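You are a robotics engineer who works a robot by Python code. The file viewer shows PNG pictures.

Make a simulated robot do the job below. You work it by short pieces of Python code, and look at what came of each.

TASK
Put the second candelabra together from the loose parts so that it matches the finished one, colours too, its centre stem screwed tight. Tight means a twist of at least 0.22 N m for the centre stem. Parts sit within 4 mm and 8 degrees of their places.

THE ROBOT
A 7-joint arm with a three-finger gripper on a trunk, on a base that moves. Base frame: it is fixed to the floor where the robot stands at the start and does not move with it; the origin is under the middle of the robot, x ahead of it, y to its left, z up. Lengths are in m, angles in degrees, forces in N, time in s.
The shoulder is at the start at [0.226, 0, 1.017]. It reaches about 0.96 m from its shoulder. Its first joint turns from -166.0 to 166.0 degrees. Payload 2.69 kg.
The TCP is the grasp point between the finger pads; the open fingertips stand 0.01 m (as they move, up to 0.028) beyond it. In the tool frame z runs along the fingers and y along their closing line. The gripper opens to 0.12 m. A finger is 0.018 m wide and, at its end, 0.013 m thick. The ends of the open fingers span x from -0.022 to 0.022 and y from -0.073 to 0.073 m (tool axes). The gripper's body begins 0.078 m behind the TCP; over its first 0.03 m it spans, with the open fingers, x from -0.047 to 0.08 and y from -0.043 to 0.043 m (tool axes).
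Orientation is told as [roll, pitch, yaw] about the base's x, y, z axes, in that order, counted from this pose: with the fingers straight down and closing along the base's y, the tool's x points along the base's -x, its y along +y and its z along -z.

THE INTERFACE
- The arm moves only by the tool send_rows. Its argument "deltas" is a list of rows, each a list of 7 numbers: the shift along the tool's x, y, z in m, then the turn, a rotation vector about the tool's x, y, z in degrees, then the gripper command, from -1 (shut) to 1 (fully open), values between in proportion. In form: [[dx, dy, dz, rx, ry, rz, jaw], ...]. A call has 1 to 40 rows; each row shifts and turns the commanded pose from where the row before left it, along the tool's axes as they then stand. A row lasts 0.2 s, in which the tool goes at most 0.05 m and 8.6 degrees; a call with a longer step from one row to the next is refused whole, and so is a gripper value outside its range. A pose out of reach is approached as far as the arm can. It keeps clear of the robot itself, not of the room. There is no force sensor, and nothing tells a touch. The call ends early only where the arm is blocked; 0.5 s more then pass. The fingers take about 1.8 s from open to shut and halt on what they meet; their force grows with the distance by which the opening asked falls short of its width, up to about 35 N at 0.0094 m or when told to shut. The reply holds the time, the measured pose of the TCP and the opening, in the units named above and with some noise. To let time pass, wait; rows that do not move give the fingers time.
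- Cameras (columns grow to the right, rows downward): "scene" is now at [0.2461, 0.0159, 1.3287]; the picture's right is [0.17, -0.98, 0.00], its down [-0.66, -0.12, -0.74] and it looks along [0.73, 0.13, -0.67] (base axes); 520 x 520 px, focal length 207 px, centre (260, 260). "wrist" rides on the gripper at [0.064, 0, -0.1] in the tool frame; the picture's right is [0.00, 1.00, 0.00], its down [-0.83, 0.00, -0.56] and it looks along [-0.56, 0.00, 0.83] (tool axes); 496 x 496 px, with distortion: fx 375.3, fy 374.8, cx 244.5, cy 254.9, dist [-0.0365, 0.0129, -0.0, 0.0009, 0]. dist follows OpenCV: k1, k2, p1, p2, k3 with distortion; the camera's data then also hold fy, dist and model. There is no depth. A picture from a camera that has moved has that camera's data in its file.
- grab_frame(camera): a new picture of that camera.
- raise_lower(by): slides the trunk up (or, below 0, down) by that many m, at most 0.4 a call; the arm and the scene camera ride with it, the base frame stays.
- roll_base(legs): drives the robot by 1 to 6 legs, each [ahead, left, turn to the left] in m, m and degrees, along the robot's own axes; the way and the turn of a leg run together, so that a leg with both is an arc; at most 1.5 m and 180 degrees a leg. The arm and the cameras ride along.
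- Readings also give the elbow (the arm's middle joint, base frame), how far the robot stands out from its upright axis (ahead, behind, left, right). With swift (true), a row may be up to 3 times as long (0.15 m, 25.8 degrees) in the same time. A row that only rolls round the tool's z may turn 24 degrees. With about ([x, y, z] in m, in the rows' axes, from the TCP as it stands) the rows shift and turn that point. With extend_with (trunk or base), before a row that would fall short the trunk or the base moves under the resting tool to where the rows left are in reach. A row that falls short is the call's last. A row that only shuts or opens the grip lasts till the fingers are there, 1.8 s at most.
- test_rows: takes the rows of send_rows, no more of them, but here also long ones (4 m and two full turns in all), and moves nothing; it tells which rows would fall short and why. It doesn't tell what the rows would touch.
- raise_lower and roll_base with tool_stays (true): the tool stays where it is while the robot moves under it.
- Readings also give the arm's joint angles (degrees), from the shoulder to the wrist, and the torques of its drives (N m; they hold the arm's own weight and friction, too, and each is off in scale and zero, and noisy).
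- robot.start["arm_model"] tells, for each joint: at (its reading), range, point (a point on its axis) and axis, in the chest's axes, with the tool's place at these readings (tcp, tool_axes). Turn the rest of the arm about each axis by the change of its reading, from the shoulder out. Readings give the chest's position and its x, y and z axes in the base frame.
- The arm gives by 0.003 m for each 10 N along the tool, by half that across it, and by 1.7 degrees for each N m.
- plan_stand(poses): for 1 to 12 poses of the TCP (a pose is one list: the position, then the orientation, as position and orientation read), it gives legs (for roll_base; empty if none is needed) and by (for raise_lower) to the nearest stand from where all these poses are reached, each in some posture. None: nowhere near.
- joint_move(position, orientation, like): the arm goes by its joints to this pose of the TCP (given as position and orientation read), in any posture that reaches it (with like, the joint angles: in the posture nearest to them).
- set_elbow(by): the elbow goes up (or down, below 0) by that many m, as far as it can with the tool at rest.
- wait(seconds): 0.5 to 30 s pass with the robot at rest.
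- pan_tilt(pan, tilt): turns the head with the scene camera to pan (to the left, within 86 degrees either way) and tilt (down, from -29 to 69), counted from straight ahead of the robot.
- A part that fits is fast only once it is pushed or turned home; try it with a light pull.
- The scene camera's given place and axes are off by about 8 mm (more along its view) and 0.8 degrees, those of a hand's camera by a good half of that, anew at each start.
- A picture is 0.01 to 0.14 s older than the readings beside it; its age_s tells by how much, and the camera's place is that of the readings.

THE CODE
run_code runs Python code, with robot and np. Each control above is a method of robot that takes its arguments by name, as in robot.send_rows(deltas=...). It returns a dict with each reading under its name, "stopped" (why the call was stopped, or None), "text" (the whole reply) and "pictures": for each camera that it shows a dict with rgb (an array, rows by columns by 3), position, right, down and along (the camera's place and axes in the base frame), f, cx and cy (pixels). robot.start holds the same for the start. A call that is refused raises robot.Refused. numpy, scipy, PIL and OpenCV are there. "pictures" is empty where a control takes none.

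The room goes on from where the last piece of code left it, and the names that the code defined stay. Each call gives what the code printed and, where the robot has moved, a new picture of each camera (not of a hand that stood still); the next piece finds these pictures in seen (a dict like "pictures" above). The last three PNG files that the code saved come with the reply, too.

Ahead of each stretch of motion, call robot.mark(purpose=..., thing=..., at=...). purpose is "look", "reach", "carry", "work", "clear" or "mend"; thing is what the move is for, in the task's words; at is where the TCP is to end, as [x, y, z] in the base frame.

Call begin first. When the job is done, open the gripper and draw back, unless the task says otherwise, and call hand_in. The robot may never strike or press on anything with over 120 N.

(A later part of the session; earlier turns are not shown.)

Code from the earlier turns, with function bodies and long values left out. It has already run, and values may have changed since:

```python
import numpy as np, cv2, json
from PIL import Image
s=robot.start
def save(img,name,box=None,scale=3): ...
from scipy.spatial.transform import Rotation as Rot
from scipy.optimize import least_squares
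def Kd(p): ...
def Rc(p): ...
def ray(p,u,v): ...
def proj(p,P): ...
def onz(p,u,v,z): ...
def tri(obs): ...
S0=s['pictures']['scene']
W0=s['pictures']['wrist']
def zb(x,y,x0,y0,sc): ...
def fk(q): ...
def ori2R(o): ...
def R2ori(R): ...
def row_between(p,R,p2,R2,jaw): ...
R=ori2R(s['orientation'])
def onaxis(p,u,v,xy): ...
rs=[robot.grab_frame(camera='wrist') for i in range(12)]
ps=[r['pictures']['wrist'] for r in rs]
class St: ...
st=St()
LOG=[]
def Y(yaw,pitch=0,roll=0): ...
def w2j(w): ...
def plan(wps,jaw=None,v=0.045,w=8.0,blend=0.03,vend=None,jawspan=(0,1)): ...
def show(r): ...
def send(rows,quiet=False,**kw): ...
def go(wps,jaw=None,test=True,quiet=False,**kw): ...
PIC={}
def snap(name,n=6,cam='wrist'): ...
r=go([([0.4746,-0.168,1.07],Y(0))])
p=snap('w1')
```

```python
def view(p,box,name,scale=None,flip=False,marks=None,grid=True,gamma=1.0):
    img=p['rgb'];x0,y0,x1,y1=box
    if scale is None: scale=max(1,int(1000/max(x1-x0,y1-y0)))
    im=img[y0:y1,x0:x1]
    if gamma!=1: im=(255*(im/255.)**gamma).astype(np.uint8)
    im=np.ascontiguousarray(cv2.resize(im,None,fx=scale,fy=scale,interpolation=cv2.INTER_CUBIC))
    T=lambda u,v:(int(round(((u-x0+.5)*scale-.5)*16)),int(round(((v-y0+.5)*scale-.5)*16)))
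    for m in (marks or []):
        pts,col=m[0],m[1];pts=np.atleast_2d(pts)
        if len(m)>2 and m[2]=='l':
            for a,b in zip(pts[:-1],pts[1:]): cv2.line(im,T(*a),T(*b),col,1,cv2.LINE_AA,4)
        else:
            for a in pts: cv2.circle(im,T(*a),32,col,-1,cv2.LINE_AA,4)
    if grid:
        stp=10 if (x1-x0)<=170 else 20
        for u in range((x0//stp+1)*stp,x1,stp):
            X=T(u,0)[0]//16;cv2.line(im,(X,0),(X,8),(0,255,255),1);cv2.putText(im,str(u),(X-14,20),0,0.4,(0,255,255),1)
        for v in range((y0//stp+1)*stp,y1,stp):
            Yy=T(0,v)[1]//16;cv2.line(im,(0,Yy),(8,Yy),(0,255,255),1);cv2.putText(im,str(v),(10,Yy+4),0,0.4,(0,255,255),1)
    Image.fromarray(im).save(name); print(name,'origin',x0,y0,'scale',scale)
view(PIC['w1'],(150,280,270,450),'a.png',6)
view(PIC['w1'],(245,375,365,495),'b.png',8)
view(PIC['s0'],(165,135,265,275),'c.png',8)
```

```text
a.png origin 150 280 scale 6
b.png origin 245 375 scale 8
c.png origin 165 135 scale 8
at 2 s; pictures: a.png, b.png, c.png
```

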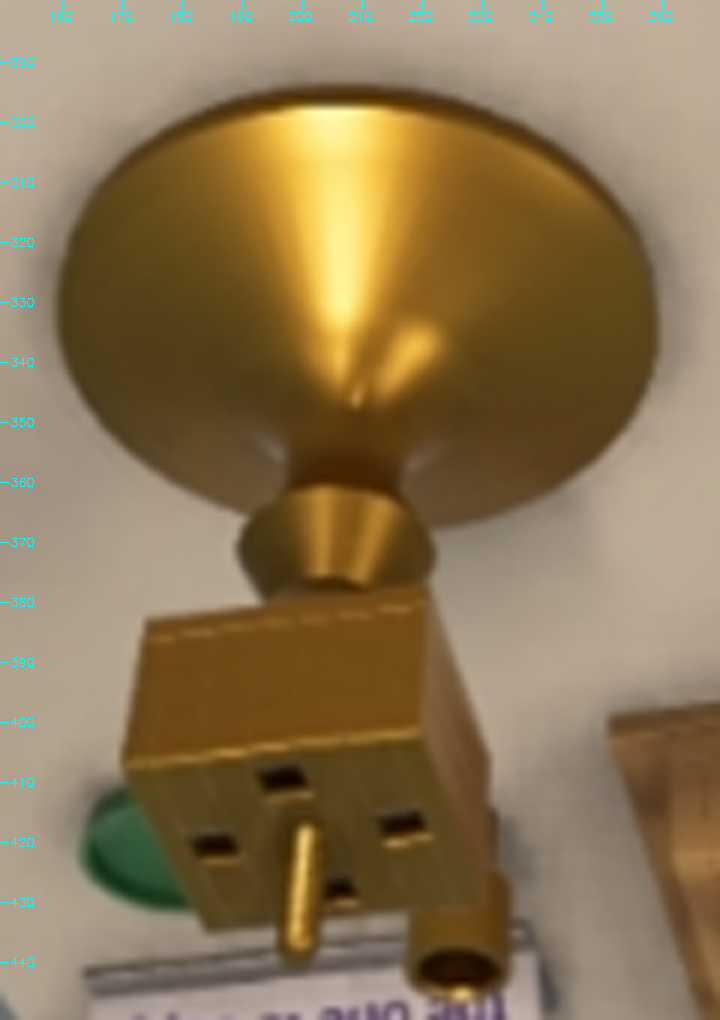

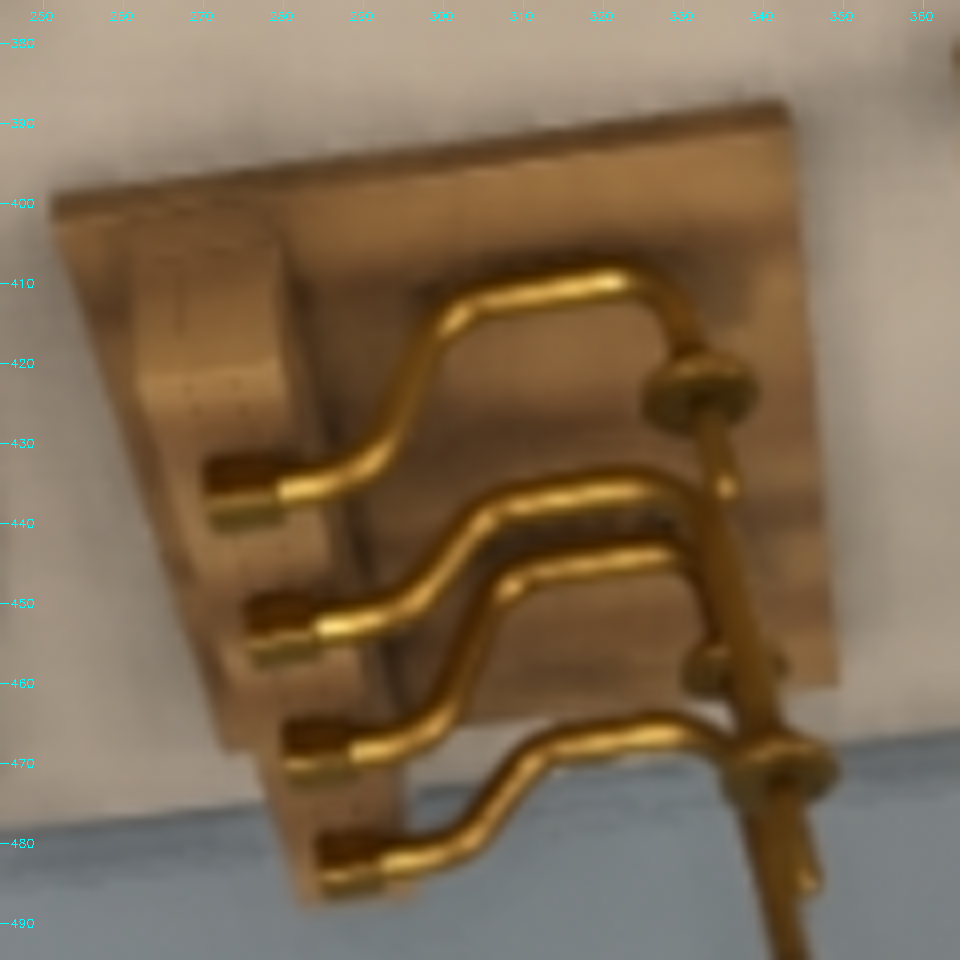

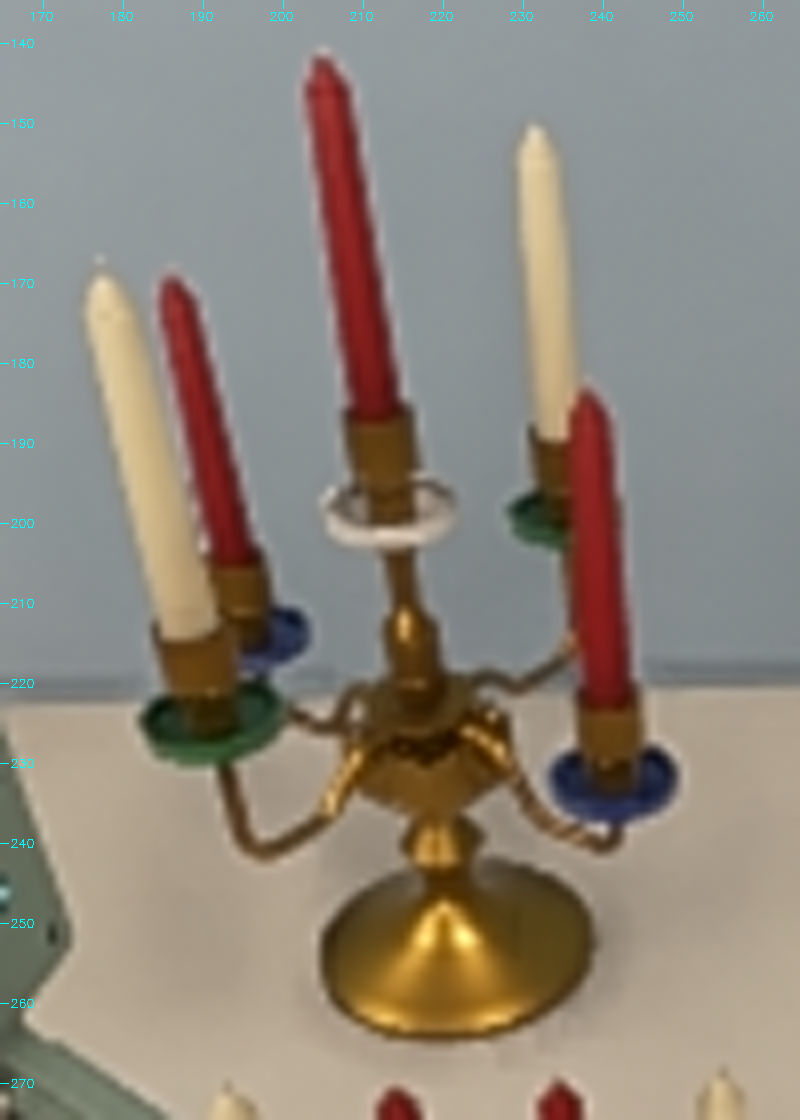

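```python
W1=PIC['w1']
hb=[zb(122,765,150,280,6),zb(420,733,150,280,6),zb(483,905,150,280,6),zb(205,932,150,280,6)]
for z in (0.93,0.935,0.94):
    H=np.array([onz(W1,*h,z) for h in hb]);print(z,H.mean(0),np.linalg.norm(H-np.roll(H,1,0),axis=1),np.degrees(np.arctan2(*(H[3]-H[0])[1::-1])),np.degrees(np.arctan2(*(H[1]-H[0])[1::-1])))
print('foot',onz(W1,*zb(358,310,150,280,6),0.816),np.linalg.norm(onz(W1,*zb(57,310,150,280,6),0.816)-onz(W1,*zb(660,310,150,280,6),0.816)))
print('stud top',tri([(W1,*zb(297,950,150,280,6)),(S0,*zb(775,462,250,180,7))]))
print('rack FL',tri([(W1,*zb(785,102,245,375,8)),(W0,*zb(190,831,0,0,2))]))
print('green',tri([(W1,358.3,336.3),(W0,*zb(148,733,0,0,2))]))
print('arm1 collar',tri([(W1,*zb(700,400,245,375,8)),(W0,*zb(157,905,0,0,2))]))
print('arm1 block',tri([(W1,*zb(247,510,245,375,8)),(W0,*zb(42,930,0,0,2))]))
for k,(a,z) in {'FL green':((212,722),1.0),'BR green':((548,518),1.0),'FR blue':((615,782),0.951),'BL blue':((258,635),0.951)}.items():
    for dz in(-0.01,0,0.01): print(k,onz(PIC['s0'],*zb(*a,165,135,8),z+dz))
```

```text
0.93 [ 0.7847 -0.2118  0.93  ] [0.0536 0.0536 0.0538 0.0536] 10.724261280056842 100.47256405909326
0.935 [ 0.7769 -0.2109  0.935 ] [0.0525 0.0525 0.0527 0.0525] 10.72426128005682 100.47256405909323
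0.94 [ 0.769  -0.2099  0.94  ] [0.0514 0.0513 0.0516 0.0513] 10.72426128005681 100.47256405909316
foot [ 0.766  -0.2102  0.816 ] 0.1314855083729466
stud top (array([ 0.8263, -0.2146,  0.921 ]), [array([ 2.3, -5.2]), array([ 1.1, -1.6])])
rack FL (array([ 0.9139, -0.0074,  0.7908]), [array([-0.1, -0.8]), array([-0. ,  0.8])])
green (array([ 0.7912, -0.0062,  0.7978]), [array([-0.2, -1.3]), array([0. , 1.4])])
arm1 collar (array([ 0.9493, -0.0276,  0.8318]), [array([-0.3, -1.5]), array([-0.1,  1.6])])
arm1 block (array([ 0.9649, -0.1157,  0.8446]), [array([-0.2, -1.8]), array([-0.3,  1.8])])
FL green [0.7383 0.3142 0.99  ]
FL green [0.7237 0.3054 1.    ]
FL green [0.7092 0.2966 1.01  ]
BR green [0.9263 0.2352 0.99  ]
BR green [0.9062 0.2287 1.    ]
BR green [0.8861 0.2222 1.01  ]
FR blue [0.7953 0.1747 0.941 ]
FR blue [0.7811 0.1706 0.951 ]
FR blue [0.7669 0.1665 0.961 ]
BL blue [0.8838 0.3675 0.941 ]
BL blue [0.8673 0.3584 0.951 ]
BL blue [0.8509 0.3493 0.961 ]
at 2 s; pictures: none, as the robot has not moved
```

```python
robot.mark(purpose='reach',thing='first arm in the rack',at=[0.70,-0.388,1.07])
r=robot.roll_base(legs=[[0.225,-0.22,0]]);st.last=r
print(r['text'])
p=snap('w2');snap('s2',cam='scene')
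print({a:b for a,b in p.items() if a not in('rgb','read')})
```

```text
t: 5.1
position: [0.7006, -0.392, 1.069]
orientation: [0.0, 0.1, 0.0]
width: 0.1202
joint angles: [-40.3, 117.5, 53.1, 121.1, -133.4, -102.6, -95.2]
joint torques: [0.61, 10.99, -5.95, -4.77, -0.03, -0.09, 0.08]
elbow: [0.7098, -0.0456, 1.2007]
trunk travel left (down, up): [-0.594, 0.019]
robot x, y, heading: [0.2276, -0.2226, 0.1]
stands out: [0.556, 0.306, 0.306, 0.306]
chest position: [0.3525, -0.2228, 1.0165]
chest axes: [[1.0, -0.0001, -0.0002], [0.0001, 1.0, 0.0001], [0.0002, -0.0001, 1.0]]
head pan, tilt: [10.0, 41.9]
{'position': array([ 0.6371, -0.3921,  1.1683]), 'right': array([-0.0044,  1.    ,  0.0003]), 'down': array([0.8317, 0.0034, 0.5552]), 'along': array([ 0.5552,  0.0026, -0.8317]), 'f': 375.3, 'cx': 244.5, 'cy': 254.9, 'fy': 374.8, 'dist': array([-0.0365,  0.0129, -0.    ,  0.0009,  0.    ]), 'model': 'radial', 'age_s': 0.034, 'cmd_p': array([ 0.4746, -0.168 ,  1.07  ]), 'cmd_R': array([[-1.,  0.,  0.],
       [ 0.,  1.,  0.],
       [ 0.,  0., -1.]])}
at 5 s; pictures: scene, wrist
```

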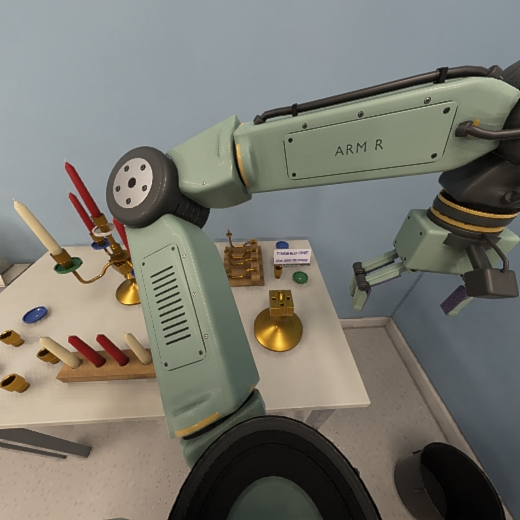

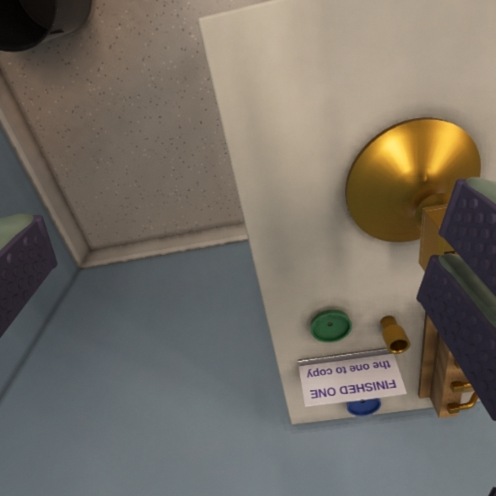

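```python
st.p=st.p+np.array([0.2258,-0.2251,0.0]); st.R=Y(0.0)
robot.mark(purpose='reach',thing='first arm in the rack',at=[0.955,-0.085,0.95])
go([([0.755,-0.27,1.04],Y(35))]); snap('w3')
go([([0.80,-0.20,1.03],Y(65))]); snap('w4')
for k in('w3','w4'):
    p=PIC[k];print(p['cmd_R'].T@(p['position']-p['cmd_p']),(p['cmd_R'].T@Rc(p)).T.ravel())
save(PIC['w3']['rgb'],'a.png',None,2);save(PIC['w4']['rgb'],'b.png',None,2)
```

```text
t 6.8 pos [0.7552, -0.2681, 1.0394] ori [-0.1, -0.2, 35.1] w 0.1202 stopped None
  err mm [ 0.2  1.9 -0.6] q [-62.9, 112.1, 55.0, 124.0, -128.7, -103.2, -107.9] elbow [0.6253, 0.0517, 1.1722] chest [0.3526, -0.2241, 1.0163] tq [0.14, 12.95, -6.88, -4.22, -0.05, -0.18, -0.06]
t 8.2 pos [0.8008, -0.1995, 1.0302] ori [0.2, 0.0, 65.0] w 0.1202 stopped None
  err mm [0.8 0.5 0.2] q [-71.6, 112.8, 61.2, 118.4, -124.5, -102.0, -121.5] elbow [0.5826, 0.0749, 1.1718] chest [0.3526, -0.2241, 1.0163] tq [0.45, 13.59, -7.54, -3.66, 0.07, -0.14, 0.0]
[ 0.0622  0.0001 -0.0983] [ 0.0064  1.      0.0015 -0.831   0.0061 -0.5563 -0.5563  0.0023  0.831 ]
[ 0.0629  0.0007 -0.0982] [ 0.0054  1.     -0.004  -0.8314  0.0023 -0.5557 -0.5557  0.0064  0.8314]
at 8 s; pictures: scene, wrist, a.png, b.png
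```

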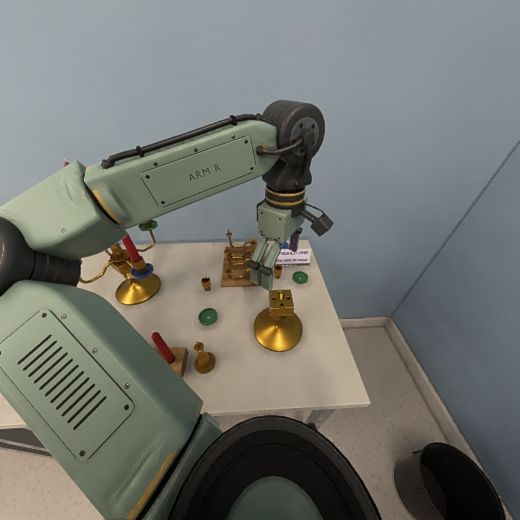

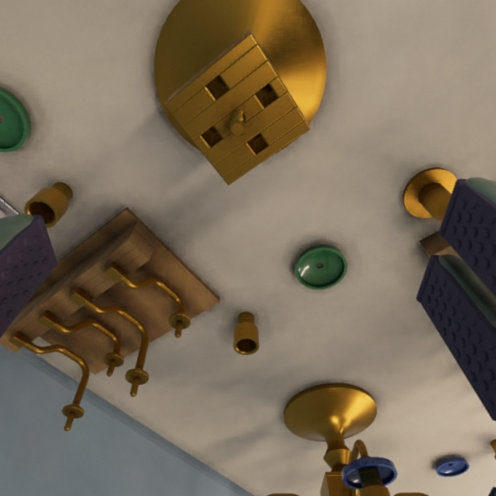

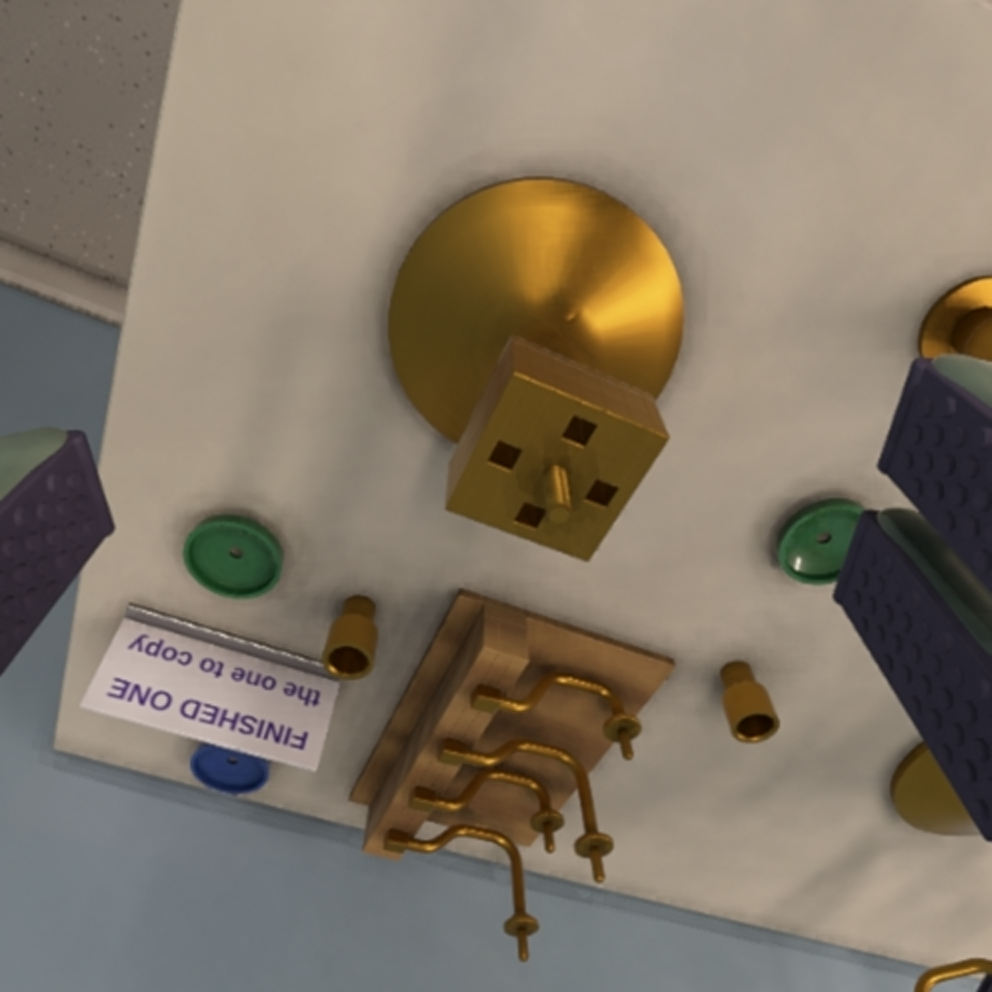

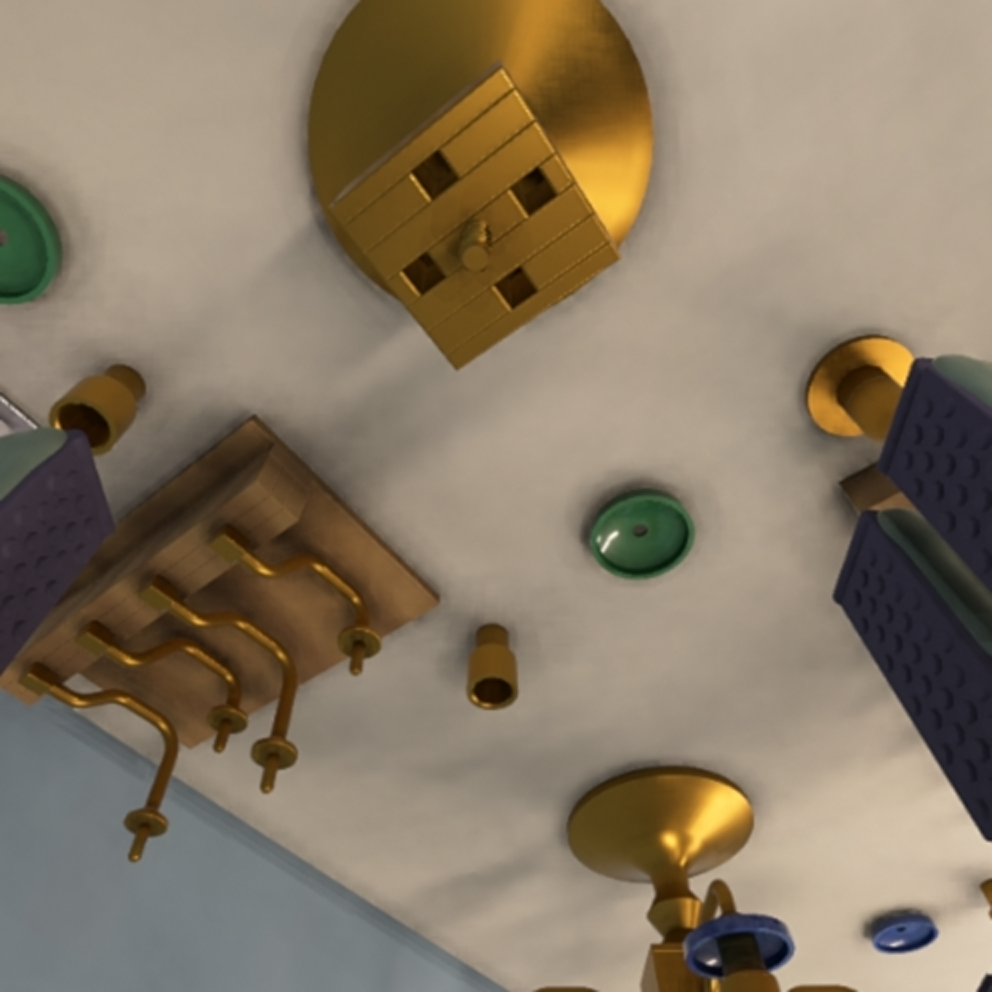

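```python
view(PIC['w3'],(215,165,340,290),'a.png',8)
view(PIC['w4'],(158,25,318,190),'b.png',6)
view(PIC['w3'],(170,290,345,490),'c.png',5)
```

```text
a.png origin 215 165 scale 8
b.png origin 158 25 scale 6
c.png origin 170 290 scale 5
at 8 s; pictures: a.png, b.png, c.png
```

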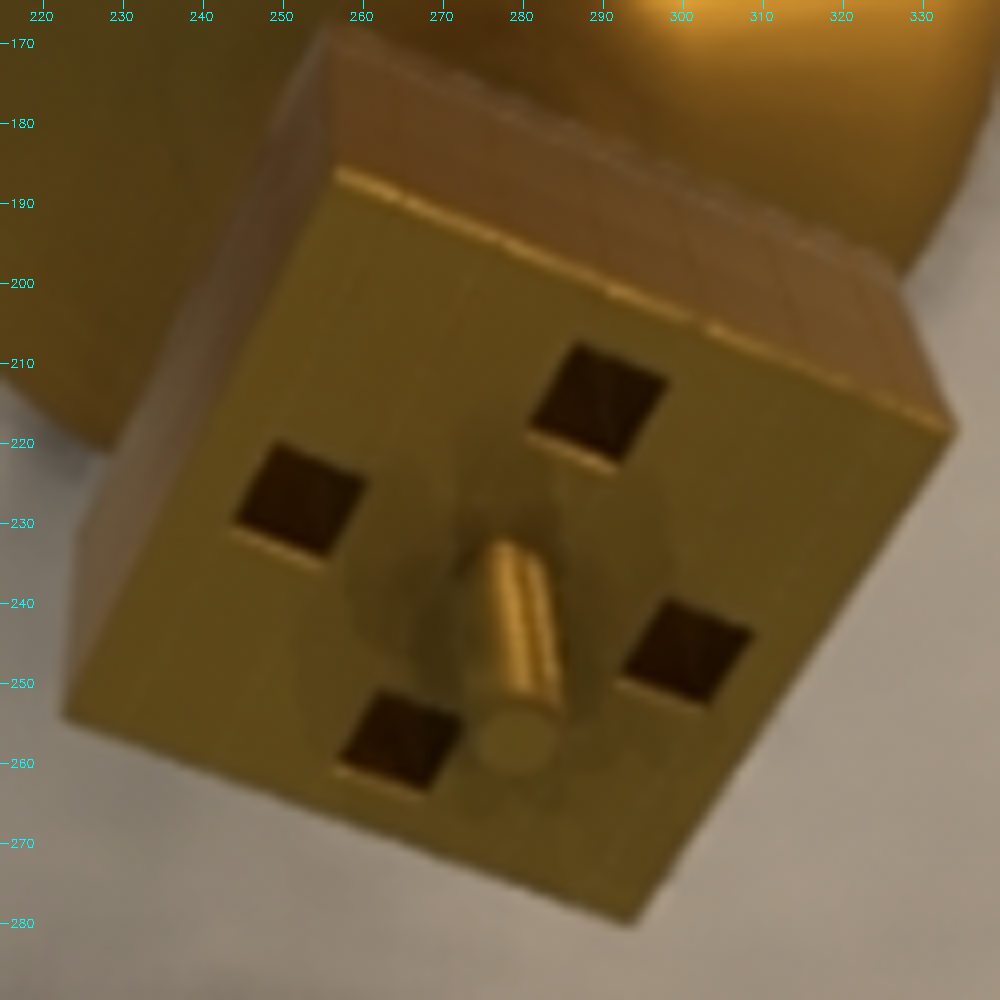

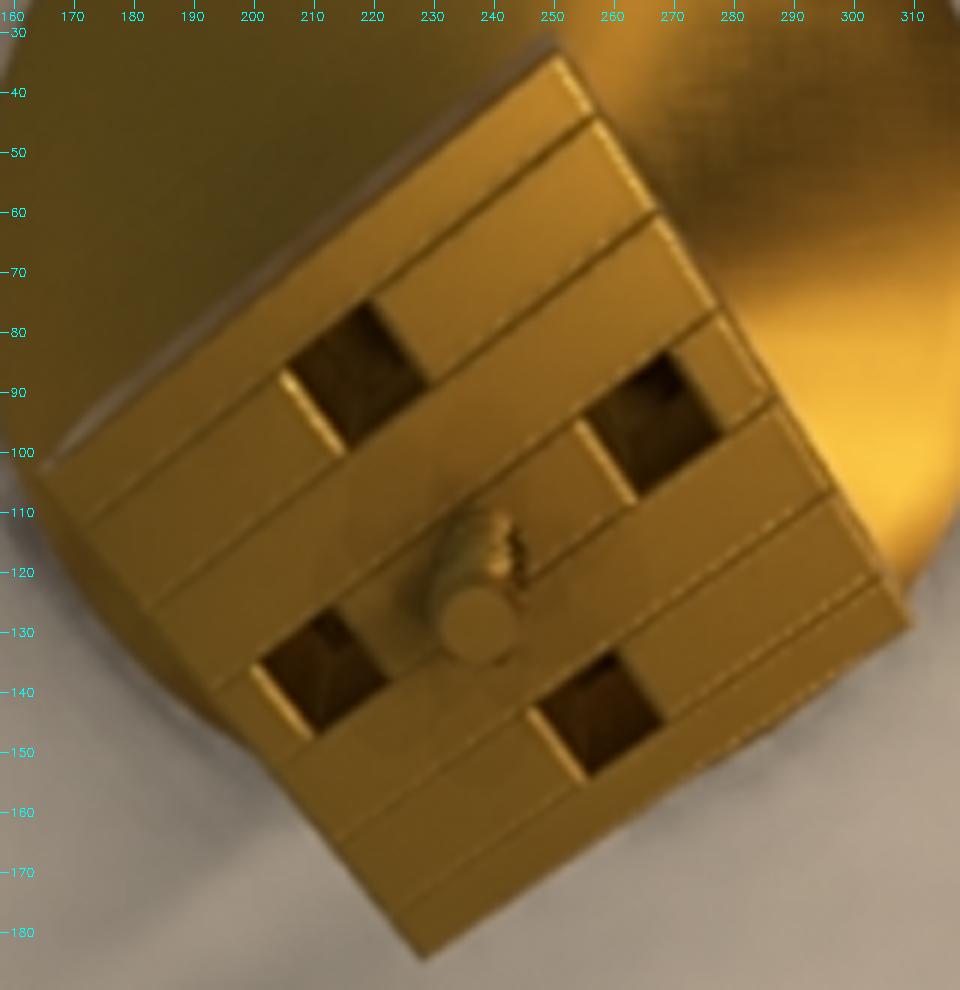

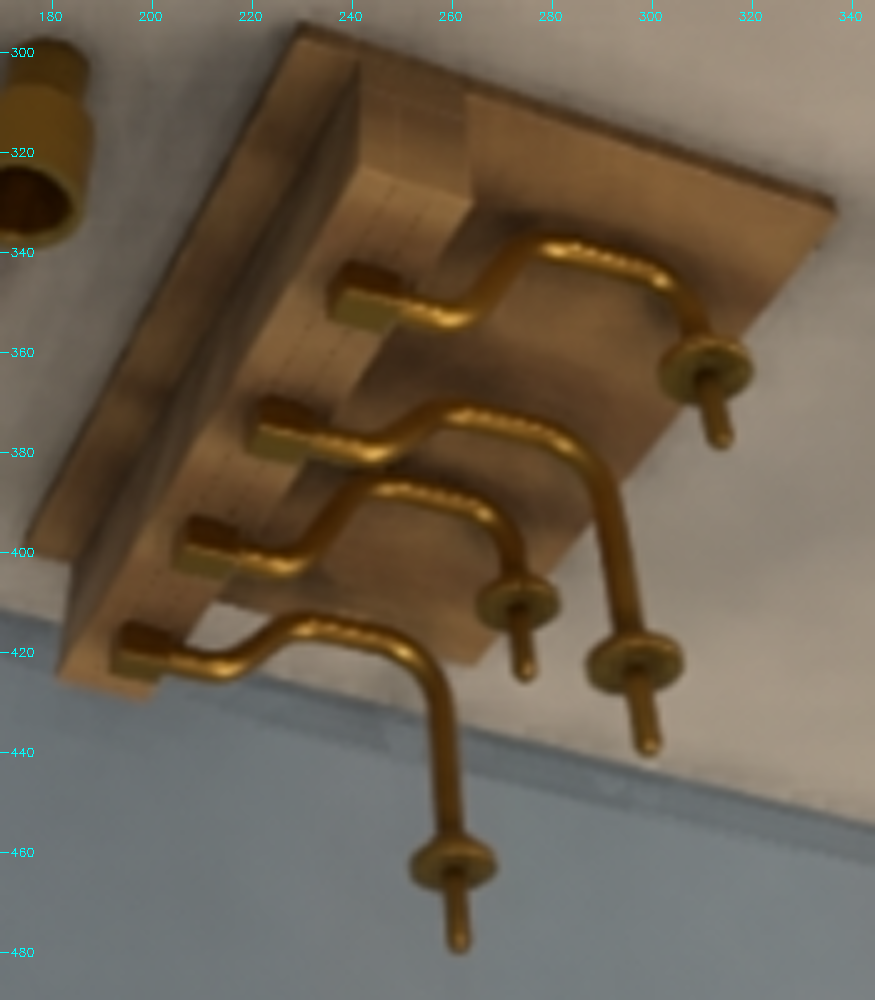

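```python
view(PIC['w4'],(0,200,230,440),'a.png',4)
view(PIC['w2'],(285,300,425,430),'b.png',7)
view(PIC['w3'],(20,250,200,410),'c.png',6)
```

```text
a.png origin 0 200 scale 4
b.png origin 285 300 scale 7
c.png origin 20 250 scale 6
at 8 s; pictures: a.png, b.png, c.png
```

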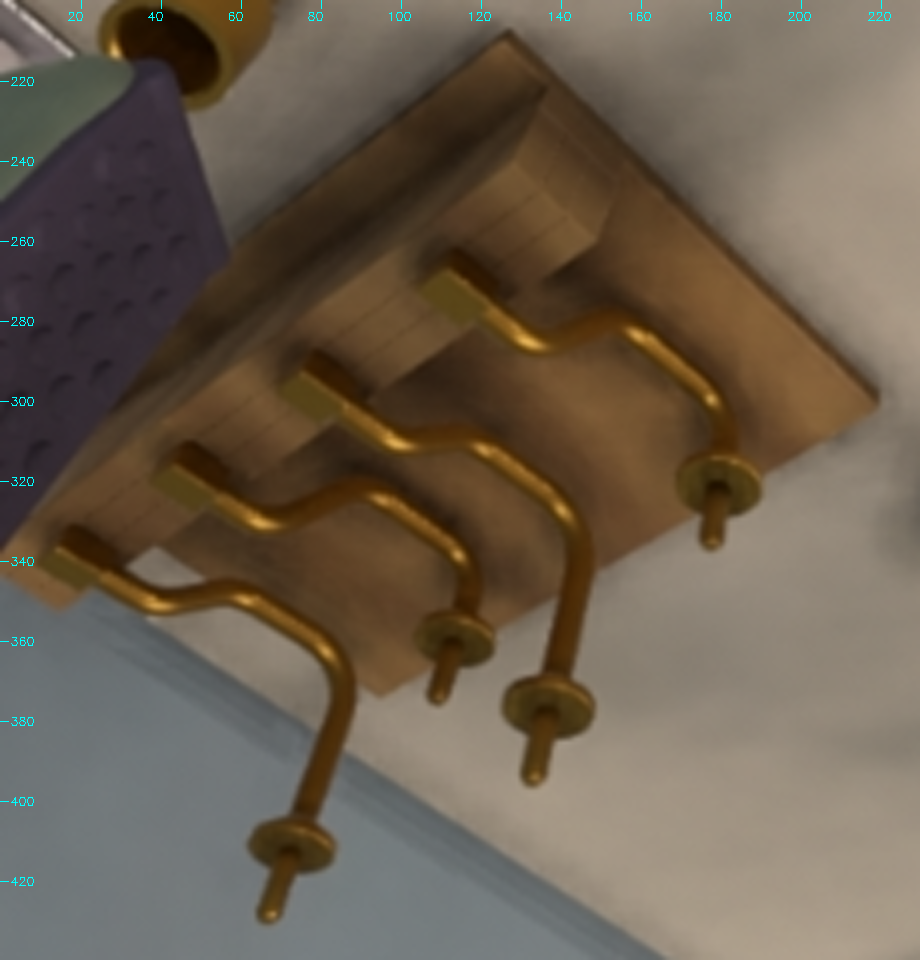

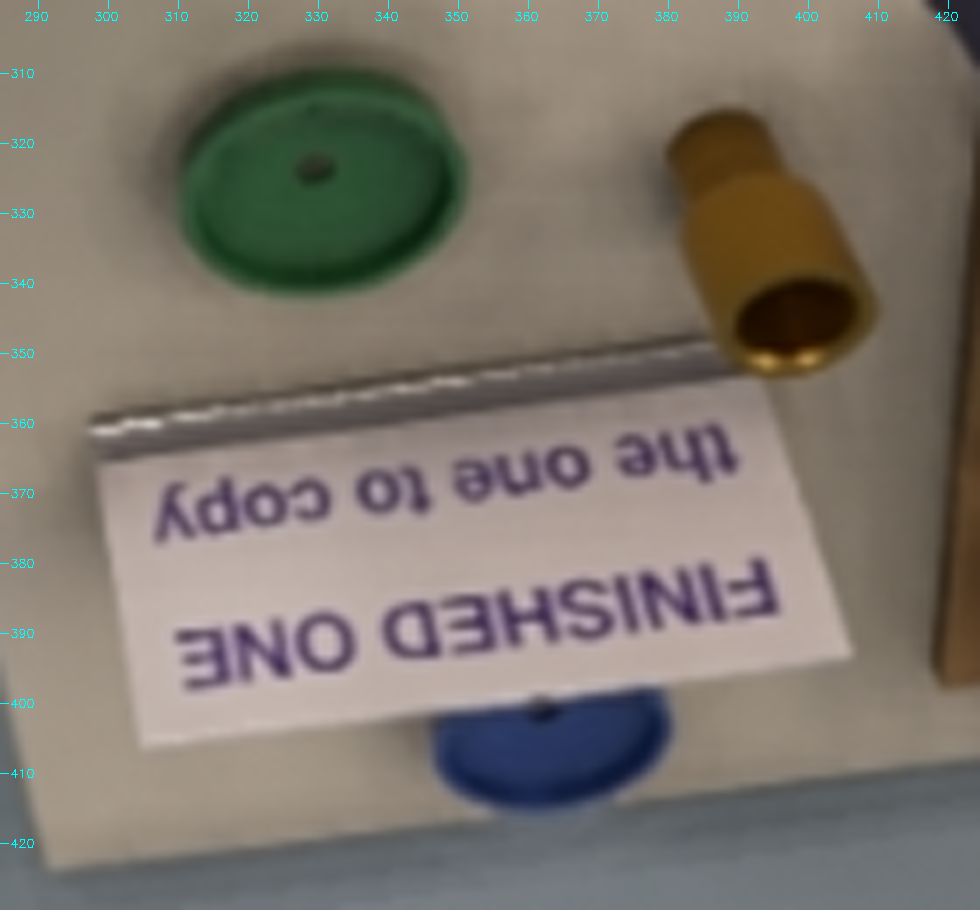

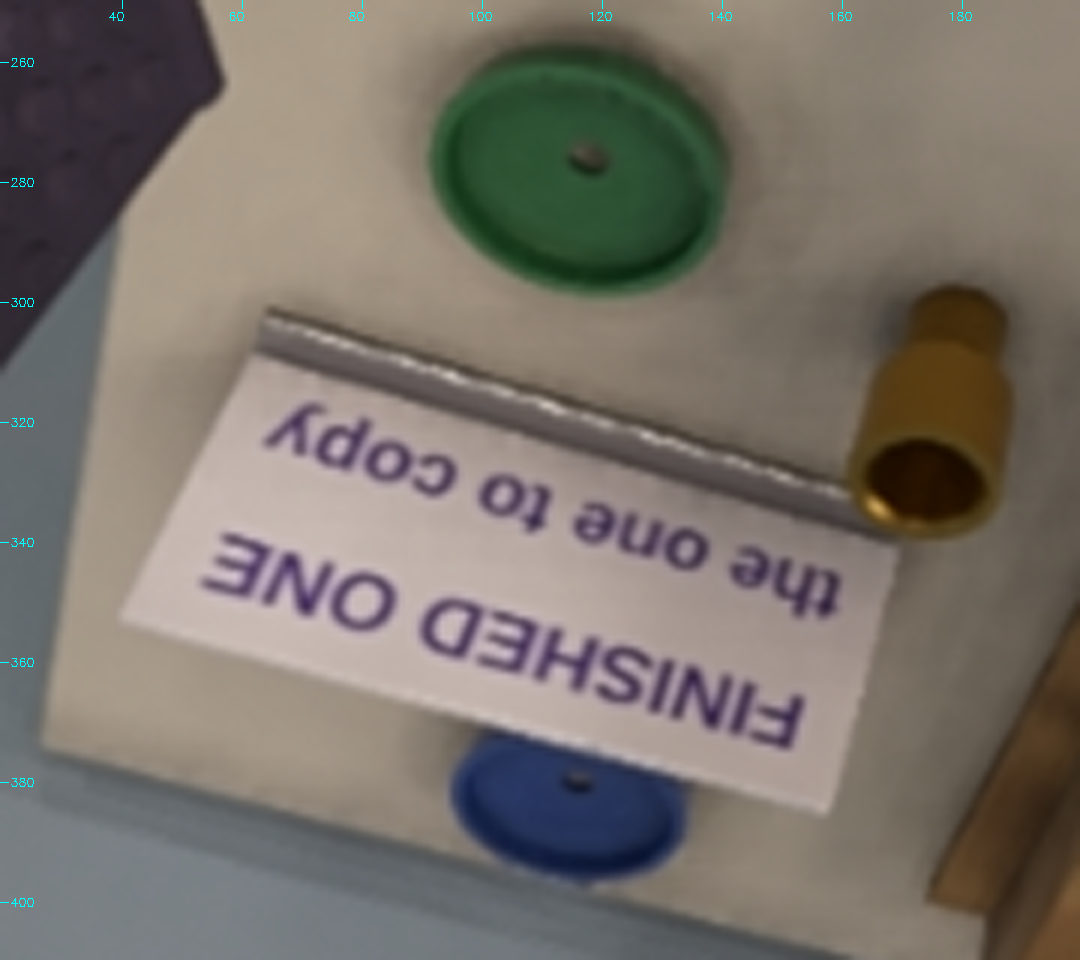

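```python
OBS={}
def add(view_,org,d):
    for k,(x,y) in d.items(): OBS.setdefault(k,{})[view_]=zb(x,y,*org)
add('w1',(150,280,6),{'hFR':(122,765),'hFL':(420,733),'hBL':(483,905),'hBR':(205,932),'sF':(283,781),'sR':(215,847),'sL':(404,827)})
add('w3',(215,165,8),{'hFR':(335,170),'hFL':(960,428),'hBL':(635,927),'hBR':(60,717),'sF':(596,406),'sR':(300,504),'sL':(685,657),'sB':(400,745),'stud':(516,742)})
add('w4',(158,25,6),{'hFR':(558,52),'hFL':(914,623),'hBL':(424,962),'hBR':(42,473),'sR':(355,378),'sF':(649,427),'sB':(319,674),'sL':(597,716),'stud':(477,625)})
add('w3',(170,290,5),{'p1':(721,437),'p2':(648,742),'p3':(526,671),'p4':(459,941),'c1':(705,372),'c2':(635,665),'c3':(518,606),'c4':(453,868),'b1':(362,308),'b2':(278,442),'b3':(203,560),'b4':(138,660),'rFR':(300,35),'rFL':(837,210),'rBL':(474,667),'wFR':(360,165),'wFL':(473,202)})
add('w4',(0,200,4),{'p1':(712,538),'p2':(534,773),'p3':(439,693),'p4':(269,911),'c1':(718,491),'c2':(548,710),'c3':(454,641),'c4':(291,849),'b1':(455,295),'b2':(314,392),'b3':(184,484),'b4':(73,566),'rFR':(508,40),'rFL':(880,404),'rBL':(381,699),'wFR':(510,160),'wFL':(598,242)})
add('w1',(245,375,8),{'b1':(247,514),'b2':(285,649),'b3':(322,772),'b4':(353,884),'rFR':(55,218),'rFL':(790,125),'rBL':(840,685),'c1':(700,400),'c2':(780,777),'wFR':(135,378),'wFL':(285,365)})
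add('w2',(285,300,7),{'cardR':(141,749),'cardL':(853,657),'tBR':(48,871),'green2':(314,171),'blue1':(542,710),'cupD':(797,315)})
add('w3',(20,250,6),{'cardR':(118,617),'cardL':(830,814),'tBR':(42,747),'green2':(587,159),'blue1':(577,782),'cupD':(926,481)})
add('w3',(0,0,2),{'green1':(823,538),'cupC':(754,724)})
add('w4',(0,0,2),{'green1':(641,531),'cupC':(492,690),'blueM':(739,950)})
add('w0',(0,0,2),{'cupC':(225,876),'blueM':(380,970),'c1':(157,905),'b1':(42,932)})
MT=np.zeros(6)
def corr(p,m=None,e=None):
    m=MT if m is None else m
    R=Rc(p);o=np.array(p['position'])+R@m[:3];R2=R@Rot.from_rotvec(m[3:]).as_matrix()
    if e is not None: o=o+e[:3];R2=Rot.from_rotvec(e[3:]).as_matrix()@R2
    q=dict(p);q['position']=o;q['right'],q['down'],q['along']=R2.T;return q
def ba(sp=0.0003,sr=0.0005,verbose=True,obs=None):
    obs=obs or OBS
    names=[k for k in obs if len(obs[k])>1];views=sorted({v for k in names for v in obs[k]})
    P0=np.array([tri([(corr(PIC[v]),*uv) for v,uv in obs[k].items()])[0] for k in names])
    nv=len(views)
    idx={v:[i for i,k in enumerate(names) if v in obs[k]] for v in views}
    uv={v:np.array([obs[names[i]][v] for i in idx[v]]) for v in views}
    def f(x,det=False):
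        m=x[:6];E=x[6:6+6*nv].reshape(nv,6);P=x[6+6*nv:].reshape(-1,3)
        rs=[(proj(corr(PIC[v],m,E[j]),P[idx[v]])-uv[v]) for j,v in enumerate(views)]
        if det: return rs
        return np.concatenate([np.concatenate(rs).ravel()/0.4,m[:3]/0.003,m[3:]/0.006,(E[:,:3]/sp).ravel(),(E[:,3:]/sr).ravel()])
    x0=np.concatenate([MT,np.zeros(6*nv),P0.ravel()])
    so=least_squares(f,x0,x_scale=1e-3,loss='soft_l1',f_scale=2.)
    x=so.x;cov=np.linalg.inv(so.jac.T@so.jac);sd=np.sqrt(np.diag(cov))
    E=x[6:6+6*nv].reshape(nv,6);P=x[6+6*nv:].reshape(-1,3)
    print('cost',so.cost,'mount mm',x[:3]*1e3,'deg',np.degrees(x[3:6]),'sd',sd[:3]*1e3,np.degrees(sd[3:6]))
    for j,(v,rr) in enumerate(zip(views,f(x,True))):
        print(v,'rms %.2f'%np.sqrt((rr**2).mean()),np.round(E[j,:3]*1e3,2),np.round(np.degrees(E[j,3:]),3),[(names[i],np.round(r_,1).tolist()) for i,r_ in zip(idx[v],rr) if np.abs(r_).max()>1])
    return x[:6],dict(zip(names,P)),dict(zip(views,E))
m,PTS,E=ba(1e-5,1e-5)
m,PTS,E=ba(0.0005,0.002)
for k,v in PTS.items(): print(k,v)
```

```text
cost 143.26914414277013 mount mm [-2.2351 -0.613  -5.3703] deg [-0.3396 -0.0827 -0.1216] sd [0.9447 2.2338 3.2377] [0.1068 0.127  0.0713]
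w0 rms 1.78 [0. 0. 0.] [ 0. -0.  0.] [('c1', [2.5, 2.4]), ('b1', [1.6, 2.3]), ('blueM', [0.3, 2.1])]
w1 rms 0.50 [-0. -0. -0.] [-0.  0. -0.] [('b1', [-1.8, 0.3])]
w2 rms 0.91 [ 0. -0.  0.] [ 0. -0. -0.] [('cardL', [-0.2, 1.4]), ('green2', [-0.3, 1.2]), ('blue1', [-0.2, 1.2]), ('cupD', [-0.3, 2.0])]
w3 rms 0.43 [-0.01  0.   -0.  ] [0. 0. 0.] [('b1', [1.1, -0.3]), ('b4', [1.2, 0.1]), ('rFR', [1.1, -0.3])]
w4 rms 0.43 [ 0. -0.  0.] [-0. -0. -0.] [('c1', [0.1, -1.4]), ('blueM', [0.2, -2.0])]
cost 29.66638677669747 mount mm [-0.5063  1.0997  0.6301] deg [-0.0308  0.071  -0.3397] sd [1.44   2.0617 2.629 ] [0.1553 0.188  0.1671]
w0 rms 0.59 [0.08 0.09 0.08] [-0.033 -0.086  0.138] [('cupC', [-0.3, -1.4])]
w1 rms 0.21 [ 0.1  -0.16  0.12] [-0.053 -0.011 -0.078] []
w2 rms 0.13 [ 0.06 -0.06 -0.03] [ 0.015 -0.    -0.064] []
w3 rms 0.18 [-0.6   0.03 -0.4 ] [0.113 0.087 0.038] []
w4 rms 0.20 [0.29 0.09 0.2 ] [-0.116 -0.032  0.013] [('c1', [0.2, -1.1])]
hFR [ 0.7757 -0.2454  0.9237]
hFL [ 0.7644 -0.1912  0.9237]
hBL [ 0.8185 -0.1802  0.9243]
hBR [ 0.8291 -0.2347  0.9244]
sF [ 0.7798 -0.2164  0.9237]
sR [ 0.801  -0.2303  0.9238]
sL [ 0.7938 -0.1951  0.9237]
sB [ 0.8151 -0.2092  0.9239]
stud [ 0.7972 -0.213   0.9482]
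p1 [ 0.9534 -0.0266  0.8525]
p2 [ 1.0031 -0.0139  0.9004]
p3 [ 1.052  -0.0075  0.8557]
p4 [1.1028 0.0073 0.9007]
c1 [ 0.9557 -0.0253  0.8312]
c2 [ 1.0065 -0.0117  0.8787]
c3 [ 1.0583 -0.0033  0.8317]
c4 [1.1075 0.0099 0.8792]
b1 [ 0.9743 -0.1148  0.8437]
b2 [ 1.0247 -0.1041  0.8438]
b3 [ 1.0771 -0.0925  0.8429]
b4 [ 1.1255 -0.0819  0.8436]
rFR [ 0.9498 -0.151   0.7955]
rFL [ 0.9185 -0.0063  0.7949]
rBL [1.1327 0.0406 0.7962]
wFR [ 0.9471 -0.1361  0.8327]
wFL [ 0.941  -0.1083  0.833 ]
cardR [ 1.1066 -0.3044  0.8504]
cardL [ 1.0815 -0.1656  0.8474]
tBR [ 1.2589 -0.3041  0.7828]
green2 [ 1.005  -0.2724  0.7903]
blue1 [ 1.1849 -0.1927  0.7874]
cupD [ 1.0019 -0.1908  0.8314]
green1 [ 0.7961 -0.0075  0.7959]
cupC [0.9047 0.0365 0.8328]
blueM [0.8228 0.1676 0.9345]
at 8 s; pictures: none, as the robot has not moved
```

```python
M0=np.array([[0,1,0],[-0.8315,0,-0.5555],[-0.5555,0,0.8315]]).T
for k in('w0','w1','w2','w3','w4'):
    p=PIC[k];rd=p['read'];Rr=ori2R(rd['orientation']);pr=np.array(rd['position'])
    cp=p['cmd_p'] if k!='w2' else p['cmd_p']+[0.2258,-0.2251,0]
    print(k,'vs read',Rr.T@(p['position']-pr)*1e3,Rot.from_matrix(Rr.T@Rc(p)@M0.T).as_rotvec(degrees=True),'vs cmd',p['cmd_R'].T@(p['position']-cp)*1e3,Rot.from_matrix(p['cmd_R'].T@Rc(p)@M0.T).as_rotvec(degrees=True))
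print(seen['wrist']['position'],PIC['w4']['position'])
for k in('s0','s1','s2'): print(PIC[k]['position'],PIC[k]['along'],PIC[k]['right'])
print(seen['scene']['position'],seen['scene']['along'],seen['scene']['right'])
```

```text
w0 vs read [ 63.7708  -1.0707 -97.7871] [-0.1267 -0.0605 -0.2298] vs cmd [ 63.5  -0.9 -97.5] [-0.0269  0.0397 -0.2298]
w1 vs read [ 64.1741   0.648  -99.6865] [ 0.067  -0.0319 -0.3256] vs cmd [ 63.3   1.  -97.9] [-0.1333  0.0675 -0.3254]
w2 vs read [ 63.6732  -0.1    -99.189 ] [-0.0162 -0.0793 -0.2484] vs cmd [ 63.3   1.  -98.3] [-0.0164  0.0207 -0.2484]
w3 vs read [ 63.1064  -1.4133 -99.1186] [-0.0159  0.1443 -0.2645] vs cmd [ 62.1961   0.0906 -98.3   ] [ 0.0846 -0.0556 -0.3642]
w4 vs read [ 63.6741   1.5449 -97.9952] [-0.0311 -0.0134 -0.3121] vs cmd [ 62.8829   0.6891 -98.2   ] [-0.2311 -0.014  -0.312 ]
[ 0.7728 -0.2567  1.1282] [ 0.7728 -0.2567  1.1282]
[0.2461 0.0159 1.3287] [ 0.7328  0.1289 -0.6682] [ 0.1733 -0.9849  0.    ]
[0.246  0.0161 1.3287] [ 0.7328  0.1289 -0.6681] [ 0.1734 -0.9849  0.0002]
[ 0.4723 -0.2079  1.3286] [ 0.7326  0.129  -0.6683] [ 0.1732 -0.9849 -0.0002]
[ 0.4724 -0.208   1.3279] [ 0.7327  0.1289 -0.6682] [ 0.1732 -0.9849  0.    ]
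at 8 s; pictures: none, as the robot has not moved
```

```python
for k in OBS: OBS[k].pop('w0',None)
SAME=[['hFR','hFL','hBL','hBR','sF','sR','sL','sB'],['rFR','rFL','rBL'],['b1','b2','b3','b4'],['p1','p3'],['p2','p4'],['cupC','cupD'],['green1','green2','blue1'],['wFR','wFL']]
def ba(sp=0.0003,sr=0.0005,obs=None,sf=1e-6):
    obs=obs or OBS
    names=[k for k in obs if len(obs[k])>1];views=sorted({v for k in names for v in obs[k]})
    P0=np.array([tri([(corr(PIC[v]),*uv) for v,uv in obs[k].items()])[0] for k in names])
    nv=len(views)
    idx={v:[i for i,k in enumerate(names) if v in obs[k]] for v in views}
    uv={v:np.array([obs[names[i]][v] for i in idx[v]]) for v in views}
    G=[[names.index(k) for k in g if k in names] for g in SAME];G=[g for g in G if len(g)>1]
    def f(x,det=False):
        m=x[:6];E=x[7:7+6*nv].reshape(nv,6);P=x[7+6*nv:].reshape(-1,3)
        rs=[]
        for j,v in enumerate(views):
            q=corr(PIC[v],m,E[j]);q['f']=q['f']*(1+x[6]);q['fy']=q['fy']*(1+x[6])
            rs.append(proj(q,P[idx[v]])-uv[v])
        if det: return rs
        return np.concatenate([np.concatenate(rs).ravel()/0.3,m[:3]/0.003,m[3:]/0.006,[x[6]/sf],(E[:,:3]/sp).ravel(),(E[:,3:]/sr).ravel()]+[(P[g,2]-P[g,2].mean())/0.0004 for g in G])
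    x0=np.concatenate([MT,[0],np.zeros(6*nv),P0.ravel()])
    so=least_squares(f,x0,x_scale=1e-3,loss='soft_l1',f_scale=2.)
    x=so.x;cov=np.linalg.inv(so.jac.T@so.jac);sd=np.sqrt(np.diag(cov))
    E=x[7:7+6*nv].reshape(nv,6);P=x[7+6*nv:].reshape(-1,3)
    print('cost %.1f'%so.cost,'mount mm',x[:3]*1e3,'deg',np.degrees(x[3:6]),'f',x[6],'sd',sd[:3]*1e3,np.degrees(sd[3:6]))
    for j,(v,rr) in enumerate(zip(views,f(x,True))):
        print(v,'rms %.2f'%np.sqrt((rr**2).mean()),np.round(E[j,:3]*1e3,2),np.round(np.degrees(E[j,3:]),3),[(names[i],np.round(r_,1).tolist()) for i,r_ in zip(idx[v],rr) if np.abs(r_).max()>1])
    return x[:6],dict(zip(names,P)),dict(zip(views,E))
m,PTS,E=ba(1e-5,1e-5)
m,PTS,E=ba(1e-5,1e-5,sf=0.01)
m,PTS,E=ba(0.0003,0.001)
print({k:v.round(4).tolist() for k,v in PTS.items()})
view(PIC['w1'],(400,165,496,430),'a.png',4,gamma=0.6)
view(PIC['w1'],(0,200,96,350),'b.png',6,gamma=0.6)
```

```text
cost 120.1 mount mm [-3.4675 -1.6502 -4.9586] deg [-0.2275 -0.0164  0.1002] f 6.340023396039226e-10 sd [0.6881 2.2233 3.2011] [0.0756 0.0912 0.0577]
w1 rms 0.31 [ 0. -0.  0.] [-0. -0. -0.] []
w2 rms 0.70 [ 0. -0.  0.] [-0. -0. -0.] [('cardL', [-0.2, 1.3]), ('green2', [-0.5, 1.0])]
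w3 rms 0.47 [-0.01  0.   -0.  ] [0. 0. 0.] [('hBR', [0.4, -1.0]), ('cupD', [2.2, -0.2])]
w4 rms 0.27 [0. 0. 0.] [ 0. -0. -0.] []
cost 119.0 mount mm [-4.5313 -1.9438 -5.2482] deg [-0.231   0.1088  0.081 ] f 0.0032844470663628803 sd [1.0283 2.2945 3.2954] [0.0757 0.128  0.0585]
w1 rms 0.30 [ 0. -0.  0.] [-0. -0. -0.] []
w2 rms 0.66 [ 0. -0.  0.] [-0. -0. -0.] [('cardL', [-0.2, 1.2]), ('green2', [-0.5, 1.0])]
w3 rms 0.47 [-0.01  0.   -0.  ] [0. 0. 0.] [('hBR', [0.3, -1.0]), ('b4', [1.1, 0.0]), ('cupD', [2.1, -0.2])]
w4 rms 0.28 [0. 0. 0.] [ 0. -0. -0.] []
cost 39.9 mount mm [-1.154   0.8808  0.3681] deg [ 0.0914  0.0638 -0.1994] f 4.2953406588400504e-11 sd [1.1274 1.901  2.5638] [0.1028 0.1429 0.1323]
w1 rms 0.21 [0.1  0.01 0.15] [-0.021 -0.011 -0.005] []
w2 rms 0.14 [ 0.11 -0.11  0.01] [-0.007 -0.028 -0.043] []
w3 rms 0.20 [-0.77  0.03 -0.29] [0.082 0.058 0.039] []
w4 rms 0.18 [0.3  0.06 0.11] [-0.067 -0.04   0.014] []
{'hFR': [0.7757, -0.246, 0.9223], 'hFL': [0.7646, -0.1915, 0.9224], 'hBL': [0.8191, -0.1804, 0.9226], 'hBR': [0.8297, -0.2354, 0.9225], 'sF': [0.78, -0.2168, 0.9223], 'sR': [0.8013, -0.2309, 0.9223], 'sL': [0.7941, -0.1954, 0.9223], 'sB': [0.8156, -0.2096, 0.9224], 'stud': [0.7975, -0.2135, 0.947], 'p1': [0.9545, -0.0268, 0.8508], 'p2': [1.0057, -0.013, 0.8977], 'p3': [1.0568, -0.0049, 0.8508], 'p4': [1.1064, 0.0083, 0.8977], 'c1': [0.9575, -0.0248, 0.8289], 'c2': [1.0085, -0.0114, 0.8765], 'c3': [1.0612, -0.0025, 0.8284], 'c4': [1.1113, 0.011, 0.8759], 'b1': [0.9765, -0.1146, 0.8406], 'b2': [1.0273, -0.104, 0.8407], 'b3': [1.0791, -0.0929, 0.8405], 'b4': [1.1286, -0.082, 0.8406], 'rFR': [0.9512, -0.1513, 0.7926], 'rFL': [0.9197, -0.006, 0.7926], 'rBL': [1.1361, 0.0415, 0.7926], 'wFR': [0.9484, -0.1364, 0.8303], 'wFL': [0.9425, -0.1083, 0.8304], 'cardR': [1.1032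, -0.3061, 0.8518], 'cardL': [1.0772, -0.1687, 0.8498], 'tBR': [1.2533, -0.3063, 0.7851], 'green2': [1.0021, -0.2742, 0.7924], 'blue1': [1.1765, -0.1967, 0.7924], 'cupD': [1.0007, -0.1925, 0.8317], 'green1': [0.7968, -0.0059, 0.7924], 'cupC': [0.905, 0.0357, 0.8316]}
a.png origin 400 165 scale 4
b.png origin 0 200 scale 6
at 8 s; pictures: a.png, b.png
```

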